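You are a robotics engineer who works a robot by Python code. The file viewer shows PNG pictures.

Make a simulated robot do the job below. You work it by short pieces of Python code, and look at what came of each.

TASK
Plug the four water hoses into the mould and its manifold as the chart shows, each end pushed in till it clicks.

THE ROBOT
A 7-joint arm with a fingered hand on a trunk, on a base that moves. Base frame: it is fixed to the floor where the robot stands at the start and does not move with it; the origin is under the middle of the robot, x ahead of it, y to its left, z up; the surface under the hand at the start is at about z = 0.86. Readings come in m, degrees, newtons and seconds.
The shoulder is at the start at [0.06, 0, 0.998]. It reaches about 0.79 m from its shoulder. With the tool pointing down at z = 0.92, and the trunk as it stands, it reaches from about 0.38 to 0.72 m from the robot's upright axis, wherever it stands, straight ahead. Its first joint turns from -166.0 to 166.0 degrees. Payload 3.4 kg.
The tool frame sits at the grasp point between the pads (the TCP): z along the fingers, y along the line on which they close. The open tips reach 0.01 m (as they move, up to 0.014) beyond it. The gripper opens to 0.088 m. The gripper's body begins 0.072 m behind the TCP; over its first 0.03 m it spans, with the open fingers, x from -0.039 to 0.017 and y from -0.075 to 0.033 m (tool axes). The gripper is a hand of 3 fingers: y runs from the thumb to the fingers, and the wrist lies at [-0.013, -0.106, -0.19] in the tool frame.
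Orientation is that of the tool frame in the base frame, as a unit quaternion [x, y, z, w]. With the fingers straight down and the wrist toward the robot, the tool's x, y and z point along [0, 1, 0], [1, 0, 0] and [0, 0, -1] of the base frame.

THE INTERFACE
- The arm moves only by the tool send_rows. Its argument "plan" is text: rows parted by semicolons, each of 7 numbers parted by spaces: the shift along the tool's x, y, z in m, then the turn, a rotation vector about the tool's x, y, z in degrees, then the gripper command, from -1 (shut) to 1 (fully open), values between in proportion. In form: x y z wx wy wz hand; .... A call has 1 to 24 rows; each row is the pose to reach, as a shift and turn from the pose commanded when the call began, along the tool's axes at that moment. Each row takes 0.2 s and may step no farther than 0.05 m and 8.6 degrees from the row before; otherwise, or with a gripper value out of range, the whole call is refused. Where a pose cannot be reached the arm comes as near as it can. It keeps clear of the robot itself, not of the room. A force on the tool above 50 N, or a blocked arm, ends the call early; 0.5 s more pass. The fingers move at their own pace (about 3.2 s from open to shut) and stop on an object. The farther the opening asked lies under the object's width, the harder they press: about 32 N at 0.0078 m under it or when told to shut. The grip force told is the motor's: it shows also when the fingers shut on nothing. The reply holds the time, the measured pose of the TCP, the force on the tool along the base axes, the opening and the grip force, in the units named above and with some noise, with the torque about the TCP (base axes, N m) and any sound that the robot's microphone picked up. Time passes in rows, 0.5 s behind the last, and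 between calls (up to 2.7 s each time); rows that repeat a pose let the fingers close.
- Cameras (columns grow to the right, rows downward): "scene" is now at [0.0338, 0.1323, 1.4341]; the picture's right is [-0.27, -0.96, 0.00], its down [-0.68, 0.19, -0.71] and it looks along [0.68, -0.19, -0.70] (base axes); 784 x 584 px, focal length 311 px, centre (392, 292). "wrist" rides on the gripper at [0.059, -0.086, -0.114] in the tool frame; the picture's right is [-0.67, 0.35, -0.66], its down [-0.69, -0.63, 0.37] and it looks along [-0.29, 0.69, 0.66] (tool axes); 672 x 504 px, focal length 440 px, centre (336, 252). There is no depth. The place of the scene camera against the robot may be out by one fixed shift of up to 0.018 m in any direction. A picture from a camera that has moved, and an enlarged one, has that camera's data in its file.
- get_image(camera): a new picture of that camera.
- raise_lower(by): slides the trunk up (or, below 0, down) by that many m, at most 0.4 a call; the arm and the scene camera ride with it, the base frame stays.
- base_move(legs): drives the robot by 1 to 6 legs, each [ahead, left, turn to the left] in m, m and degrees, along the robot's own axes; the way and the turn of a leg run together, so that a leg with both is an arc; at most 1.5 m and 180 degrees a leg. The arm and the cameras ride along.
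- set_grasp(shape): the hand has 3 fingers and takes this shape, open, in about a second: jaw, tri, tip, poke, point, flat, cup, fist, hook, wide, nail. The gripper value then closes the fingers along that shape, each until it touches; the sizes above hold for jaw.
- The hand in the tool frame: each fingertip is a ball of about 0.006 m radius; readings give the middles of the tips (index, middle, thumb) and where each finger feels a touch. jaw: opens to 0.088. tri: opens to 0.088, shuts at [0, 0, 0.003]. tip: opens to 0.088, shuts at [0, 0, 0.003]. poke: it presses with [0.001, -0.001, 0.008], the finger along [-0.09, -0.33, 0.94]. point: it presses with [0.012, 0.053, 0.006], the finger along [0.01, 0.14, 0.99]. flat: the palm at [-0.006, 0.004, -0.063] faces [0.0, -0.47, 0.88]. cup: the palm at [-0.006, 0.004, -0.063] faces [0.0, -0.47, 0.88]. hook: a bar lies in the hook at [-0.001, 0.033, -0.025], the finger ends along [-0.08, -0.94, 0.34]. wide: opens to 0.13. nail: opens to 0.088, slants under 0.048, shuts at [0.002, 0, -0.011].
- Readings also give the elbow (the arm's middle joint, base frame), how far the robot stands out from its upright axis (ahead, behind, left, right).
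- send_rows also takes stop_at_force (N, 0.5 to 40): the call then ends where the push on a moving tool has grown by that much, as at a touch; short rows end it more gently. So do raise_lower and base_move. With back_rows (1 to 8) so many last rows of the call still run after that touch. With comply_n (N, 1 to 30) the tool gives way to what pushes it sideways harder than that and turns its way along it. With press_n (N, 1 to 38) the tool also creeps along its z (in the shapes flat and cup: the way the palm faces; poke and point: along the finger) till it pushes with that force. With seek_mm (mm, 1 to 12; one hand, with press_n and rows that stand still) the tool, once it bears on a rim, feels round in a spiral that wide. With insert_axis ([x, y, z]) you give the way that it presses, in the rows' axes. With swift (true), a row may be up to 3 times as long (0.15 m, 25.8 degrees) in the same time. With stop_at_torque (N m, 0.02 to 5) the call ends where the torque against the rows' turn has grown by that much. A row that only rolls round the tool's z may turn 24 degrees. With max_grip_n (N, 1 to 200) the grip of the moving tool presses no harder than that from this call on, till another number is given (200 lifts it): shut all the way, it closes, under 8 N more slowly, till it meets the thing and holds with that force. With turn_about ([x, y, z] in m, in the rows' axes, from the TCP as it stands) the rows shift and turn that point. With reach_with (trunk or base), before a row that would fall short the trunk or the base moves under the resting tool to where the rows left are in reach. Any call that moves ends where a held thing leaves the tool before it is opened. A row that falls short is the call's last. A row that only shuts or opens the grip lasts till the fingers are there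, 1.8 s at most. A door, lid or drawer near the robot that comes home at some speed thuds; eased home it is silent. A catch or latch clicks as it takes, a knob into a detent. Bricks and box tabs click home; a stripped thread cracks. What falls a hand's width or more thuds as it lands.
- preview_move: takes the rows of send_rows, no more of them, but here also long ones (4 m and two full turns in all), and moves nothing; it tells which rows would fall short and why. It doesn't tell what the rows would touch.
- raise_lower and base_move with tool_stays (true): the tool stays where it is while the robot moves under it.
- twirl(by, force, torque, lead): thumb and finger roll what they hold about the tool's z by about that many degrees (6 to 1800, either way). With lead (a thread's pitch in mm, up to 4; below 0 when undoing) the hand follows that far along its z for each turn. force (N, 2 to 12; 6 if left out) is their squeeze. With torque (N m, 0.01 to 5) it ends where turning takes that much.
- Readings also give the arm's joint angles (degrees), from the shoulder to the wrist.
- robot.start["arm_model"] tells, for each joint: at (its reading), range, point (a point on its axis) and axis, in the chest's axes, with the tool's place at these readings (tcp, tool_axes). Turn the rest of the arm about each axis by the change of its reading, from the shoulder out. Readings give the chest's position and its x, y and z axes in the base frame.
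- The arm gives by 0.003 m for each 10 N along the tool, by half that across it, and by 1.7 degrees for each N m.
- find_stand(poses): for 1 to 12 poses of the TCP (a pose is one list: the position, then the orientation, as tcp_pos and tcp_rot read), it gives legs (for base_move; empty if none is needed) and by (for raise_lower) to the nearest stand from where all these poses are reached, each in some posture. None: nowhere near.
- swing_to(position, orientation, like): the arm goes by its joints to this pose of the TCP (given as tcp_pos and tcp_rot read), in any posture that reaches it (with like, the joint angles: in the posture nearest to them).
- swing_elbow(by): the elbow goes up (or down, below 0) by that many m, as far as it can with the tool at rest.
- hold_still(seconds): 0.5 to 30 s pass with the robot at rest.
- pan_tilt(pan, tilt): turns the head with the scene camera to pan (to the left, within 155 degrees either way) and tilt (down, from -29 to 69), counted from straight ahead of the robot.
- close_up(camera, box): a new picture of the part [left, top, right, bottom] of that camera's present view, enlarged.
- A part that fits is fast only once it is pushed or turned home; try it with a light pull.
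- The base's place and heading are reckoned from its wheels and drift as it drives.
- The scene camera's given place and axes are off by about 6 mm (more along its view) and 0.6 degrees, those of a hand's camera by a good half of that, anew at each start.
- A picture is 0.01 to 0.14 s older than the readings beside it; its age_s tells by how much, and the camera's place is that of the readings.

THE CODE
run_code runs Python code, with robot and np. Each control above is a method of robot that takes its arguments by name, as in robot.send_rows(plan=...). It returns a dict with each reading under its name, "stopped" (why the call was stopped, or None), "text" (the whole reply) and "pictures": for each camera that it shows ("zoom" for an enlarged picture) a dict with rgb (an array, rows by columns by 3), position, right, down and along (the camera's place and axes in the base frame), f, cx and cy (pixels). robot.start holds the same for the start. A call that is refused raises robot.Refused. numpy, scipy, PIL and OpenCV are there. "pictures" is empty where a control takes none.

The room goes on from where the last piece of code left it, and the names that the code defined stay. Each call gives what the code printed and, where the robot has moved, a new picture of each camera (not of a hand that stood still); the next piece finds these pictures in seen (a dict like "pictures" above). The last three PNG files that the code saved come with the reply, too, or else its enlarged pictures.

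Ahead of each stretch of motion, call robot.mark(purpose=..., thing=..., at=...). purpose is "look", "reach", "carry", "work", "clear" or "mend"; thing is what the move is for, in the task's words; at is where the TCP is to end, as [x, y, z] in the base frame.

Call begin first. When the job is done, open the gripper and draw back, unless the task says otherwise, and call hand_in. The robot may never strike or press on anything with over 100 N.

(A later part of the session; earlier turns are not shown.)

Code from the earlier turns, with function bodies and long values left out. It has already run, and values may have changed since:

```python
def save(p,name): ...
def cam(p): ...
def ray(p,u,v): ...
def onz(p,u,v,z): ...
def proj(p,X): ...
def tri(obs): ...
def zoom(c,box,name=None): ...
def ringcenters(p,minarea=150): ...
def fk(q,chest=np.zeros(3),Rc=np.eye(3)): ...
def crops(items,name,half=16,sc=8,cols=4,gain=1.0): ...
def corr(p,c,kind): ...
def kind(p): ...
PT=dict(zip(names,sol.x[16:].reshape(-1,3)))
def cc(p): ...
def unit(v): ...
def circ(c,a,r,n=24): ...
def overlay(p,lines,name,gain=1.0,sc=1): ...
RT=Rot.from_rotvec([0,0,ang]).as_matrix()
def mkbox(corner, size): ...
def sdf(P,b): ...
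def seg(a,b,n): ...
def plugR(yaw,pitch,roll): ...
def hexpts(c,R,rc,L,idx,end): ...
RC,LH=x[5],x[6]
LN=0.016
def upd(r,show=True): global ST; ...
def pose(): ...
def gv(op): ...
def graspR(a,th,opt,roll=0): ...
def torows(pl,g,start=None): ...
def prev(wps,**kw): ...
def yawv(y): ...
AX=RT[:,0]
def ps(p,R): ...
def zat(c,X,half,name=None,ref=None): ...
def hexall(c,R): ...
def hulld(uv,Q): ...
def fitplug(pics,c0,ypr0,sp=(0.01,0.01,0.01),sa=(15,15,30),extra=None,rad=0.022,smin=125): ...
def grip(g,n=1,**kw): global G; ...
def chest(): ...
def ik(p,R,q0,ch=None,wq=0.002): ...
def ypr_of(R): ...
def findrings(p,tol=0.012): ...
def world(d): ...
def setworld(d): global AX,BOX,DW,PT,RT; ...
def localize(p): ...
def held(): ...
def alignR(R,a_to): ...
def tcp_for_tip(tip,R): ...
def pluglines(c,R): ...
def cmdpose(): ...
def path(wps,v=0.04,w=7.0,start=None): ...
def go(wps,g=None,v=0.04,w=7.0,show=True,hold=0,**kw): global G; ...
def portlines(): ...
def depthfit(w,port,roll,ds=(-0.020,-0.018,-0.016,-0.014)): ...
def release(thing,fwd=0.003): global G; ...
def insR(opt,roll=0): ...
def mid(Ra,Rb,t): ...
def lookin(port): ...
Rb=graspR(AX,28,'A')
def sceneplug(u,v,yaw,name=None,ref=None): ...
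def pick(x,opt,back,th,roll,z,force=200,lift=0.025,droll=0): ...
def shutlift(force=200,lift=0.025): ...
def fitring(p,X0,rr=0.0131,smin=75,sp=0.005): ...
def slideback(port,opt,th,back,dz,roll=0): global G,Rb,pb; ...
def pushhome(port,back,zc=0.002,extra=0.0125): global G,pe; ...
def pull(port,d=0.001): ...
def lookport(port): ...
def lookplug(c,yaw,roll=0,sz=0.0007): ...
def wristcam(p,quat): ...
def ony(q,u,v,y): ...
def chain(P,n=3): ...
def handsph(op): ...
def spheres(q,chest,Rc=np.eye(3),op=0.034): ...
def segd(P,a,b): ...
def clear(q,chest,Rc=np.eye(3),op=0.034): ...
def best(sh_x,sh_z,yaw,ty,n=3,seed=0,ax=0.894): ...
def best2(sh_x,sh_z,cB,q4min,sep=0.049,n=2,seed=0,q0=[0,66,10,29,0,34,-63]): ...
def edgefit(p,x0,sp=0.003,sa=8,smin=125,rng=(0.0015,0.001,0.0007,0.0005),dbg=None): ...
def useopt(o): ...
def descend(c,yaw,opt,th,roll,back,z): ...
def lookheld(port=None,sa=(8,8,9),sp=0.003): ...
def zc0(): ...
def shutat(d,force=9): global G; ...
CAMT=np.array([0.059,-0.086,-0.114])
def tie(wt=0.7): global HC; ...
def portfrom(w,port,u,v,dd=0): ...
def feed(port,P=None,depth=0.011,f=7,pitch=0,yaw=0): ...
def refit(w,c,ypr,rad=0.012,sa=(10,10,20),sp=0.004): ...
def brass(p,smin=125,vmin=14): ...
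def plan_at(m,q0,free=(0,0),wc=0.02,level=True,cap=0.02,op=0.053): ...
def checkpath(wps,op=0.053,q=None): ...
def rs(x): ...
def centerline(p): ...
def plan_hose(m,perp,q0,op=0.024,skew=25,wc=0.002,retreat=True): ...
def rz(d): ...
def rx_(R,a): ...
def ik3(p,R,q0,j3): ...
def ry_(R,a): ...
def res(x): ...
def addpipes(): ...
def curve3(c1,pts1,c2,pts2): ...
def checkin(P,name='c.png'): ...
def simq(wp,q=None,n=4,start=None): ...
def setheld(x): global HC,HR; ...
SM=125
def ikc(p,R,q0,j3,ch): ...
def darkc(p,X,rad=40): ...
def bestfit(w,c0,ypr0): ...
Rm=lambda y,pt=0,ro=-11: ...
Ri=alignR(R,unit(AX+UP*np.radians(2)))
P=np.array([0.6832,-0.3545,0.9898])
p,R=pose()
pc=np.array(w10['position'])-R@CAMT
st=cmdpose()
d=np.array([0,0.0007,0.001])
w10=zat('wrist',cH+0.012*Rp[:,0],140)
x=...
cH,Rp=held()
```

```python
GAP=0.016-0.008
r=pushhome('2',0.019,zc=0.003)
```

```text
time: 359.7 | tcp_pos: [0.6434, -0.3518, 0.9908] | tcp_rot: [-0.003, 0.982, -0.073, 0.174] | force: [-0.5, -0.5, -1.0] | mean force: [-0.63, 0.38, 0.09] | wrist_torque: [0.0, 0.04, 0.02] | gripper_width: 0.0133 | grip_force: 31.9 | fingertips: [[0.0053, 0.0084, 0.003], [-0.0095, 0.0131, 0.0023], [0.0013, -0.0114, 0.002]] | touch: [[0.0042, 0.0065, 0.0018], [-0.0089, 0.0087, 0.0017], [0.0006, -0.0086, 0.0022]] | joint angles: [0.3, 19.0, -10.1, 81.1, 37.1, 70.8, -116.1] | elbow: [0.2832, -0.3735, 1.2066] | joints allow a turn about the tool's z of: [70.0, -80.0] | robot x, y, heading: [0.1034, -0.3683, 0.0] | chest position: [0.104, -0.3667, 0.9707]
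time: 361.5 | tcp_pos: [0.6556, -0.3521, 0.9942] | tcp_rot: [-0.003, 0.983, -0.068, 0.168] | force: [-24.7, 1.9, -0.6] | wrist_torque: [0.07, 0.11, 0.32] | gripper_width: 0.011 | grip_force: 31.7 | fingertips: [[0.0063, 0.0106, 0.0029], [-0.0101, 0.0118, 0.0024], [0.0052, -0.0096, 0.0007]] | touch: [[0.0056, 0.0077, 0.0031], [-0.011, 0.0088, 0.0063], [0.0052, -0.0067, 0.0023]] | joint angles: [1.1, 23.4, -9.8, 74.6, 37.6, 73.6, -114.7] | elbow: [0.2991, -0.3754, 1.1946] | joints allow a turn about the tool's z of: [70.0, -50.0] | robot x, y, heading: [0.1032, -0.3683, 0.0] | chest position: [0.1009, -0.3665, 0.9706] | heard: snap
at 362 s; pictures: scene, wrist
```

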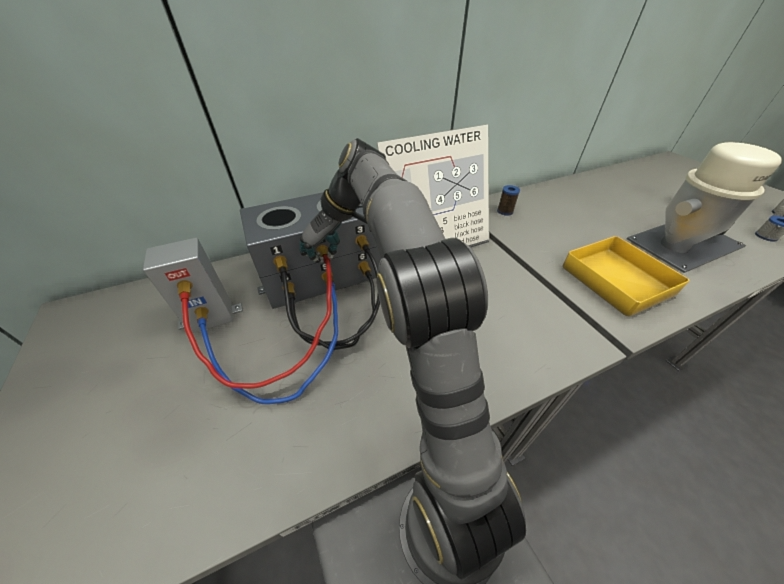

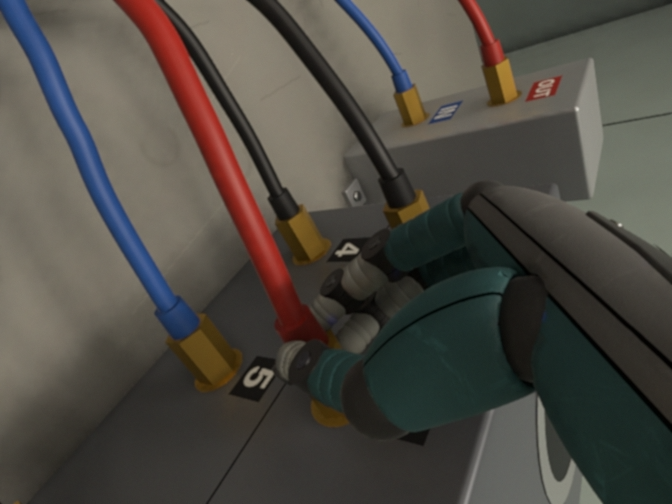

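```python
r=pull('2',0.004)
```

```text
time: 362.7 | tcp_pos: [0.6498, -0.351, 0.9936] | tcp_rot: [-0.002, 0.982, -0.071, 0.174] | force: [7.8, 0.2, 1.1] | wrist_torque: [0.02, -0.07, 0.04] | gripper_width: 0.0107 | grip_force: 32.1 | fingertips: [[0.0044, 0.0101, 0.0031], [-0.0103, 0.0119, 0.0023], [0.0026, -0.01, 0.0007]] | touch: [[0.0043, 0.0068, 0.0032], [-0.0119, 0.0096, 0.0062], [0.003, -0.0074, 0.002]] | joint angles: [0.8, 20.4, -9.7, 78.8, 37.5, 71.5, -115.8] | elbow: [0.2855, -0.3766, 1.2045] | joints allow a turn about the tool's z of: [70.0, -70.0] | robot x, y, heading: [0.1038, -0.3683, 0.0] | chest position: [0.1069, -0.3653, 0.9703]
at 363 s; pictures: scene, wrist
```

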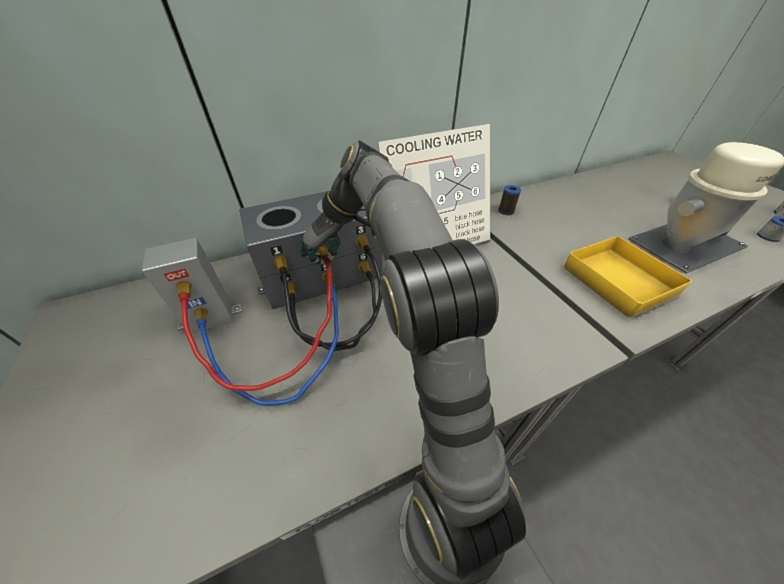

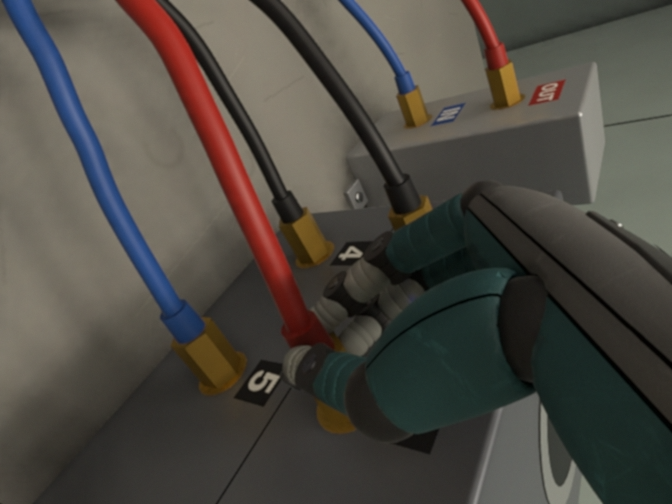

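```python
p0=cmdpose()[0]
wp=[(p0+[-0.010,0,0.032],Rb),([0.60,-0.37,1.07],Rb),([0.51,-0.48,1.10],graspR(yawv(-35),14,'A',-8))]
cl=checkpath(wp,op=0.07);prev(wp)
if cl>0.005:
    release('red hose end in port 2',fwd=0.003)
    robot.mark(purpose='clear',thing='hoses and mould',at=[0.51,-0.48,1.10])
    r=go(wp,v=0.035,g=1)
    zoom('scene',[130,180,420,410],'a.png');zoom('scene',[255,215,395,355],'b.png');zoom('scene',[375,118,505,272],'c.png')
```

```text
worst (0.0169, ('fing', 'mould'), array([ 0.648, -0.351,  1.   ])) end q [  9.  -6. -19.  90.  26.  81. -90.]
10 rows: every row is in reach
fingertips at the last pose, as now bent (base frame): [[0.51, -0.471, 1.095], [0.523, -0.477, 1.1], [0.499, -0.487, 1.1]]
time: 366.3 | tcp_pos: [0.509, -0.4813, 1.0997] | tcp_rot: [0.29, 0.947, -0.103, 0.095] | force: [0.2, 0.4, -0.4] | wrist_torque: [0.04, 0.0, 0.0] | gripper_width: 0.086 | grip_force: 0.1 | fingertips: [[0.0049, 0.049, 0.0021], [-0.0101, 0.0487, 0.0034], [-0.0004, -0.0499, 0.0013]] | joint angles: [9.9, -5.7, -18.7, 89.4, 26.1, 81.1, -90.1] | elbow: [0.1702, -0.3796, 1.2321] | joints allow a turn about the tool's z of: [210.0, -50.0] | robot x, y, heading: [0.1034, -0.3683, 0.0] | chest position: [0.1041, -0.3669, 0.9709]
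at 366 s; pictures: scene, wrist, a.png, b.png, c.png
```

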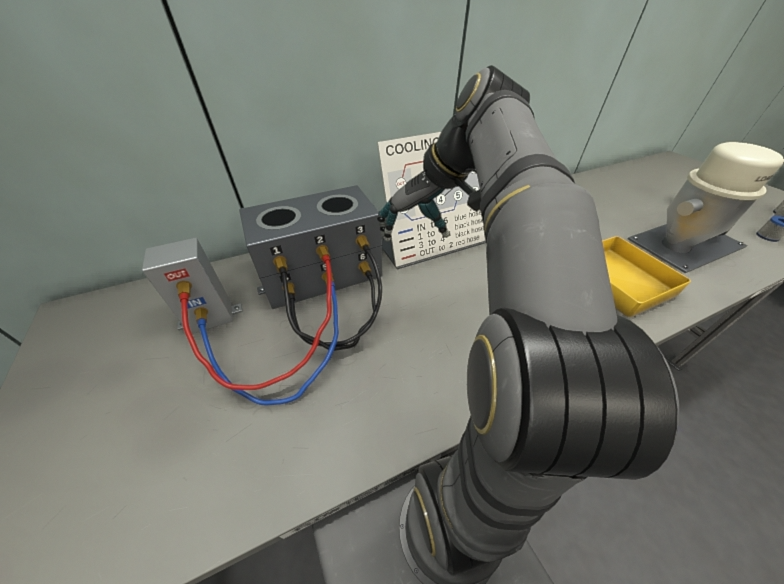

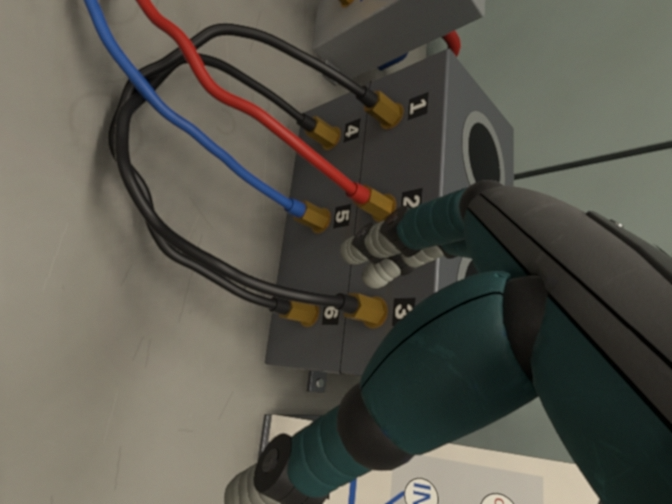

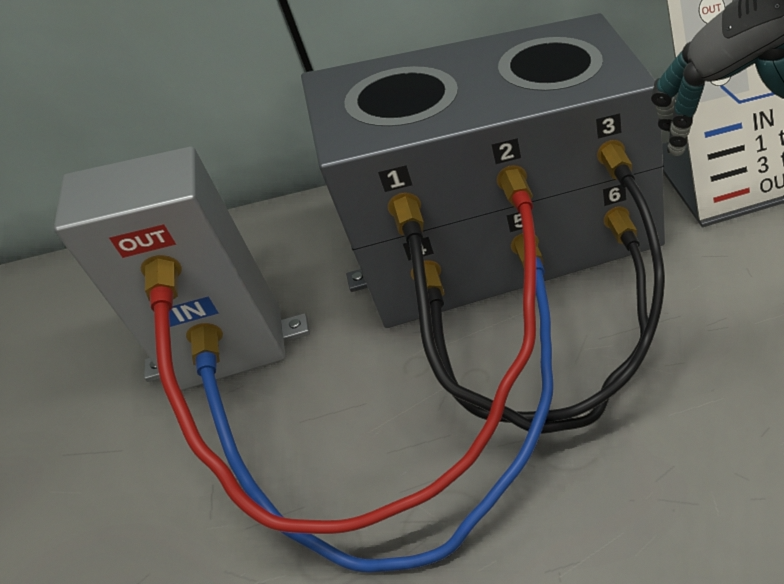

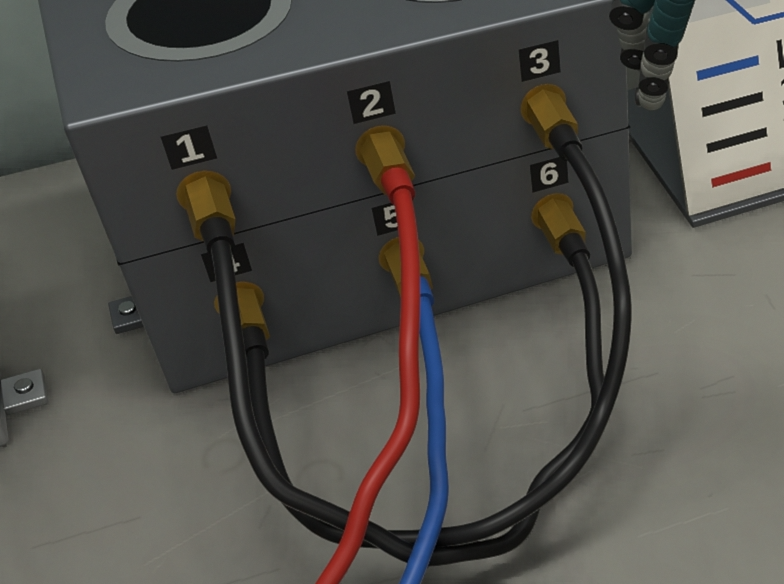

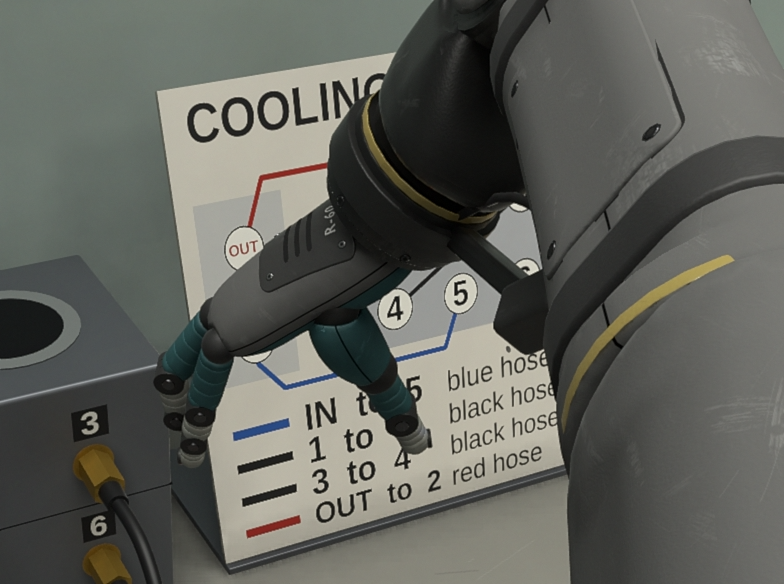

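Request:
hand_in()

```text
Handed in.
```

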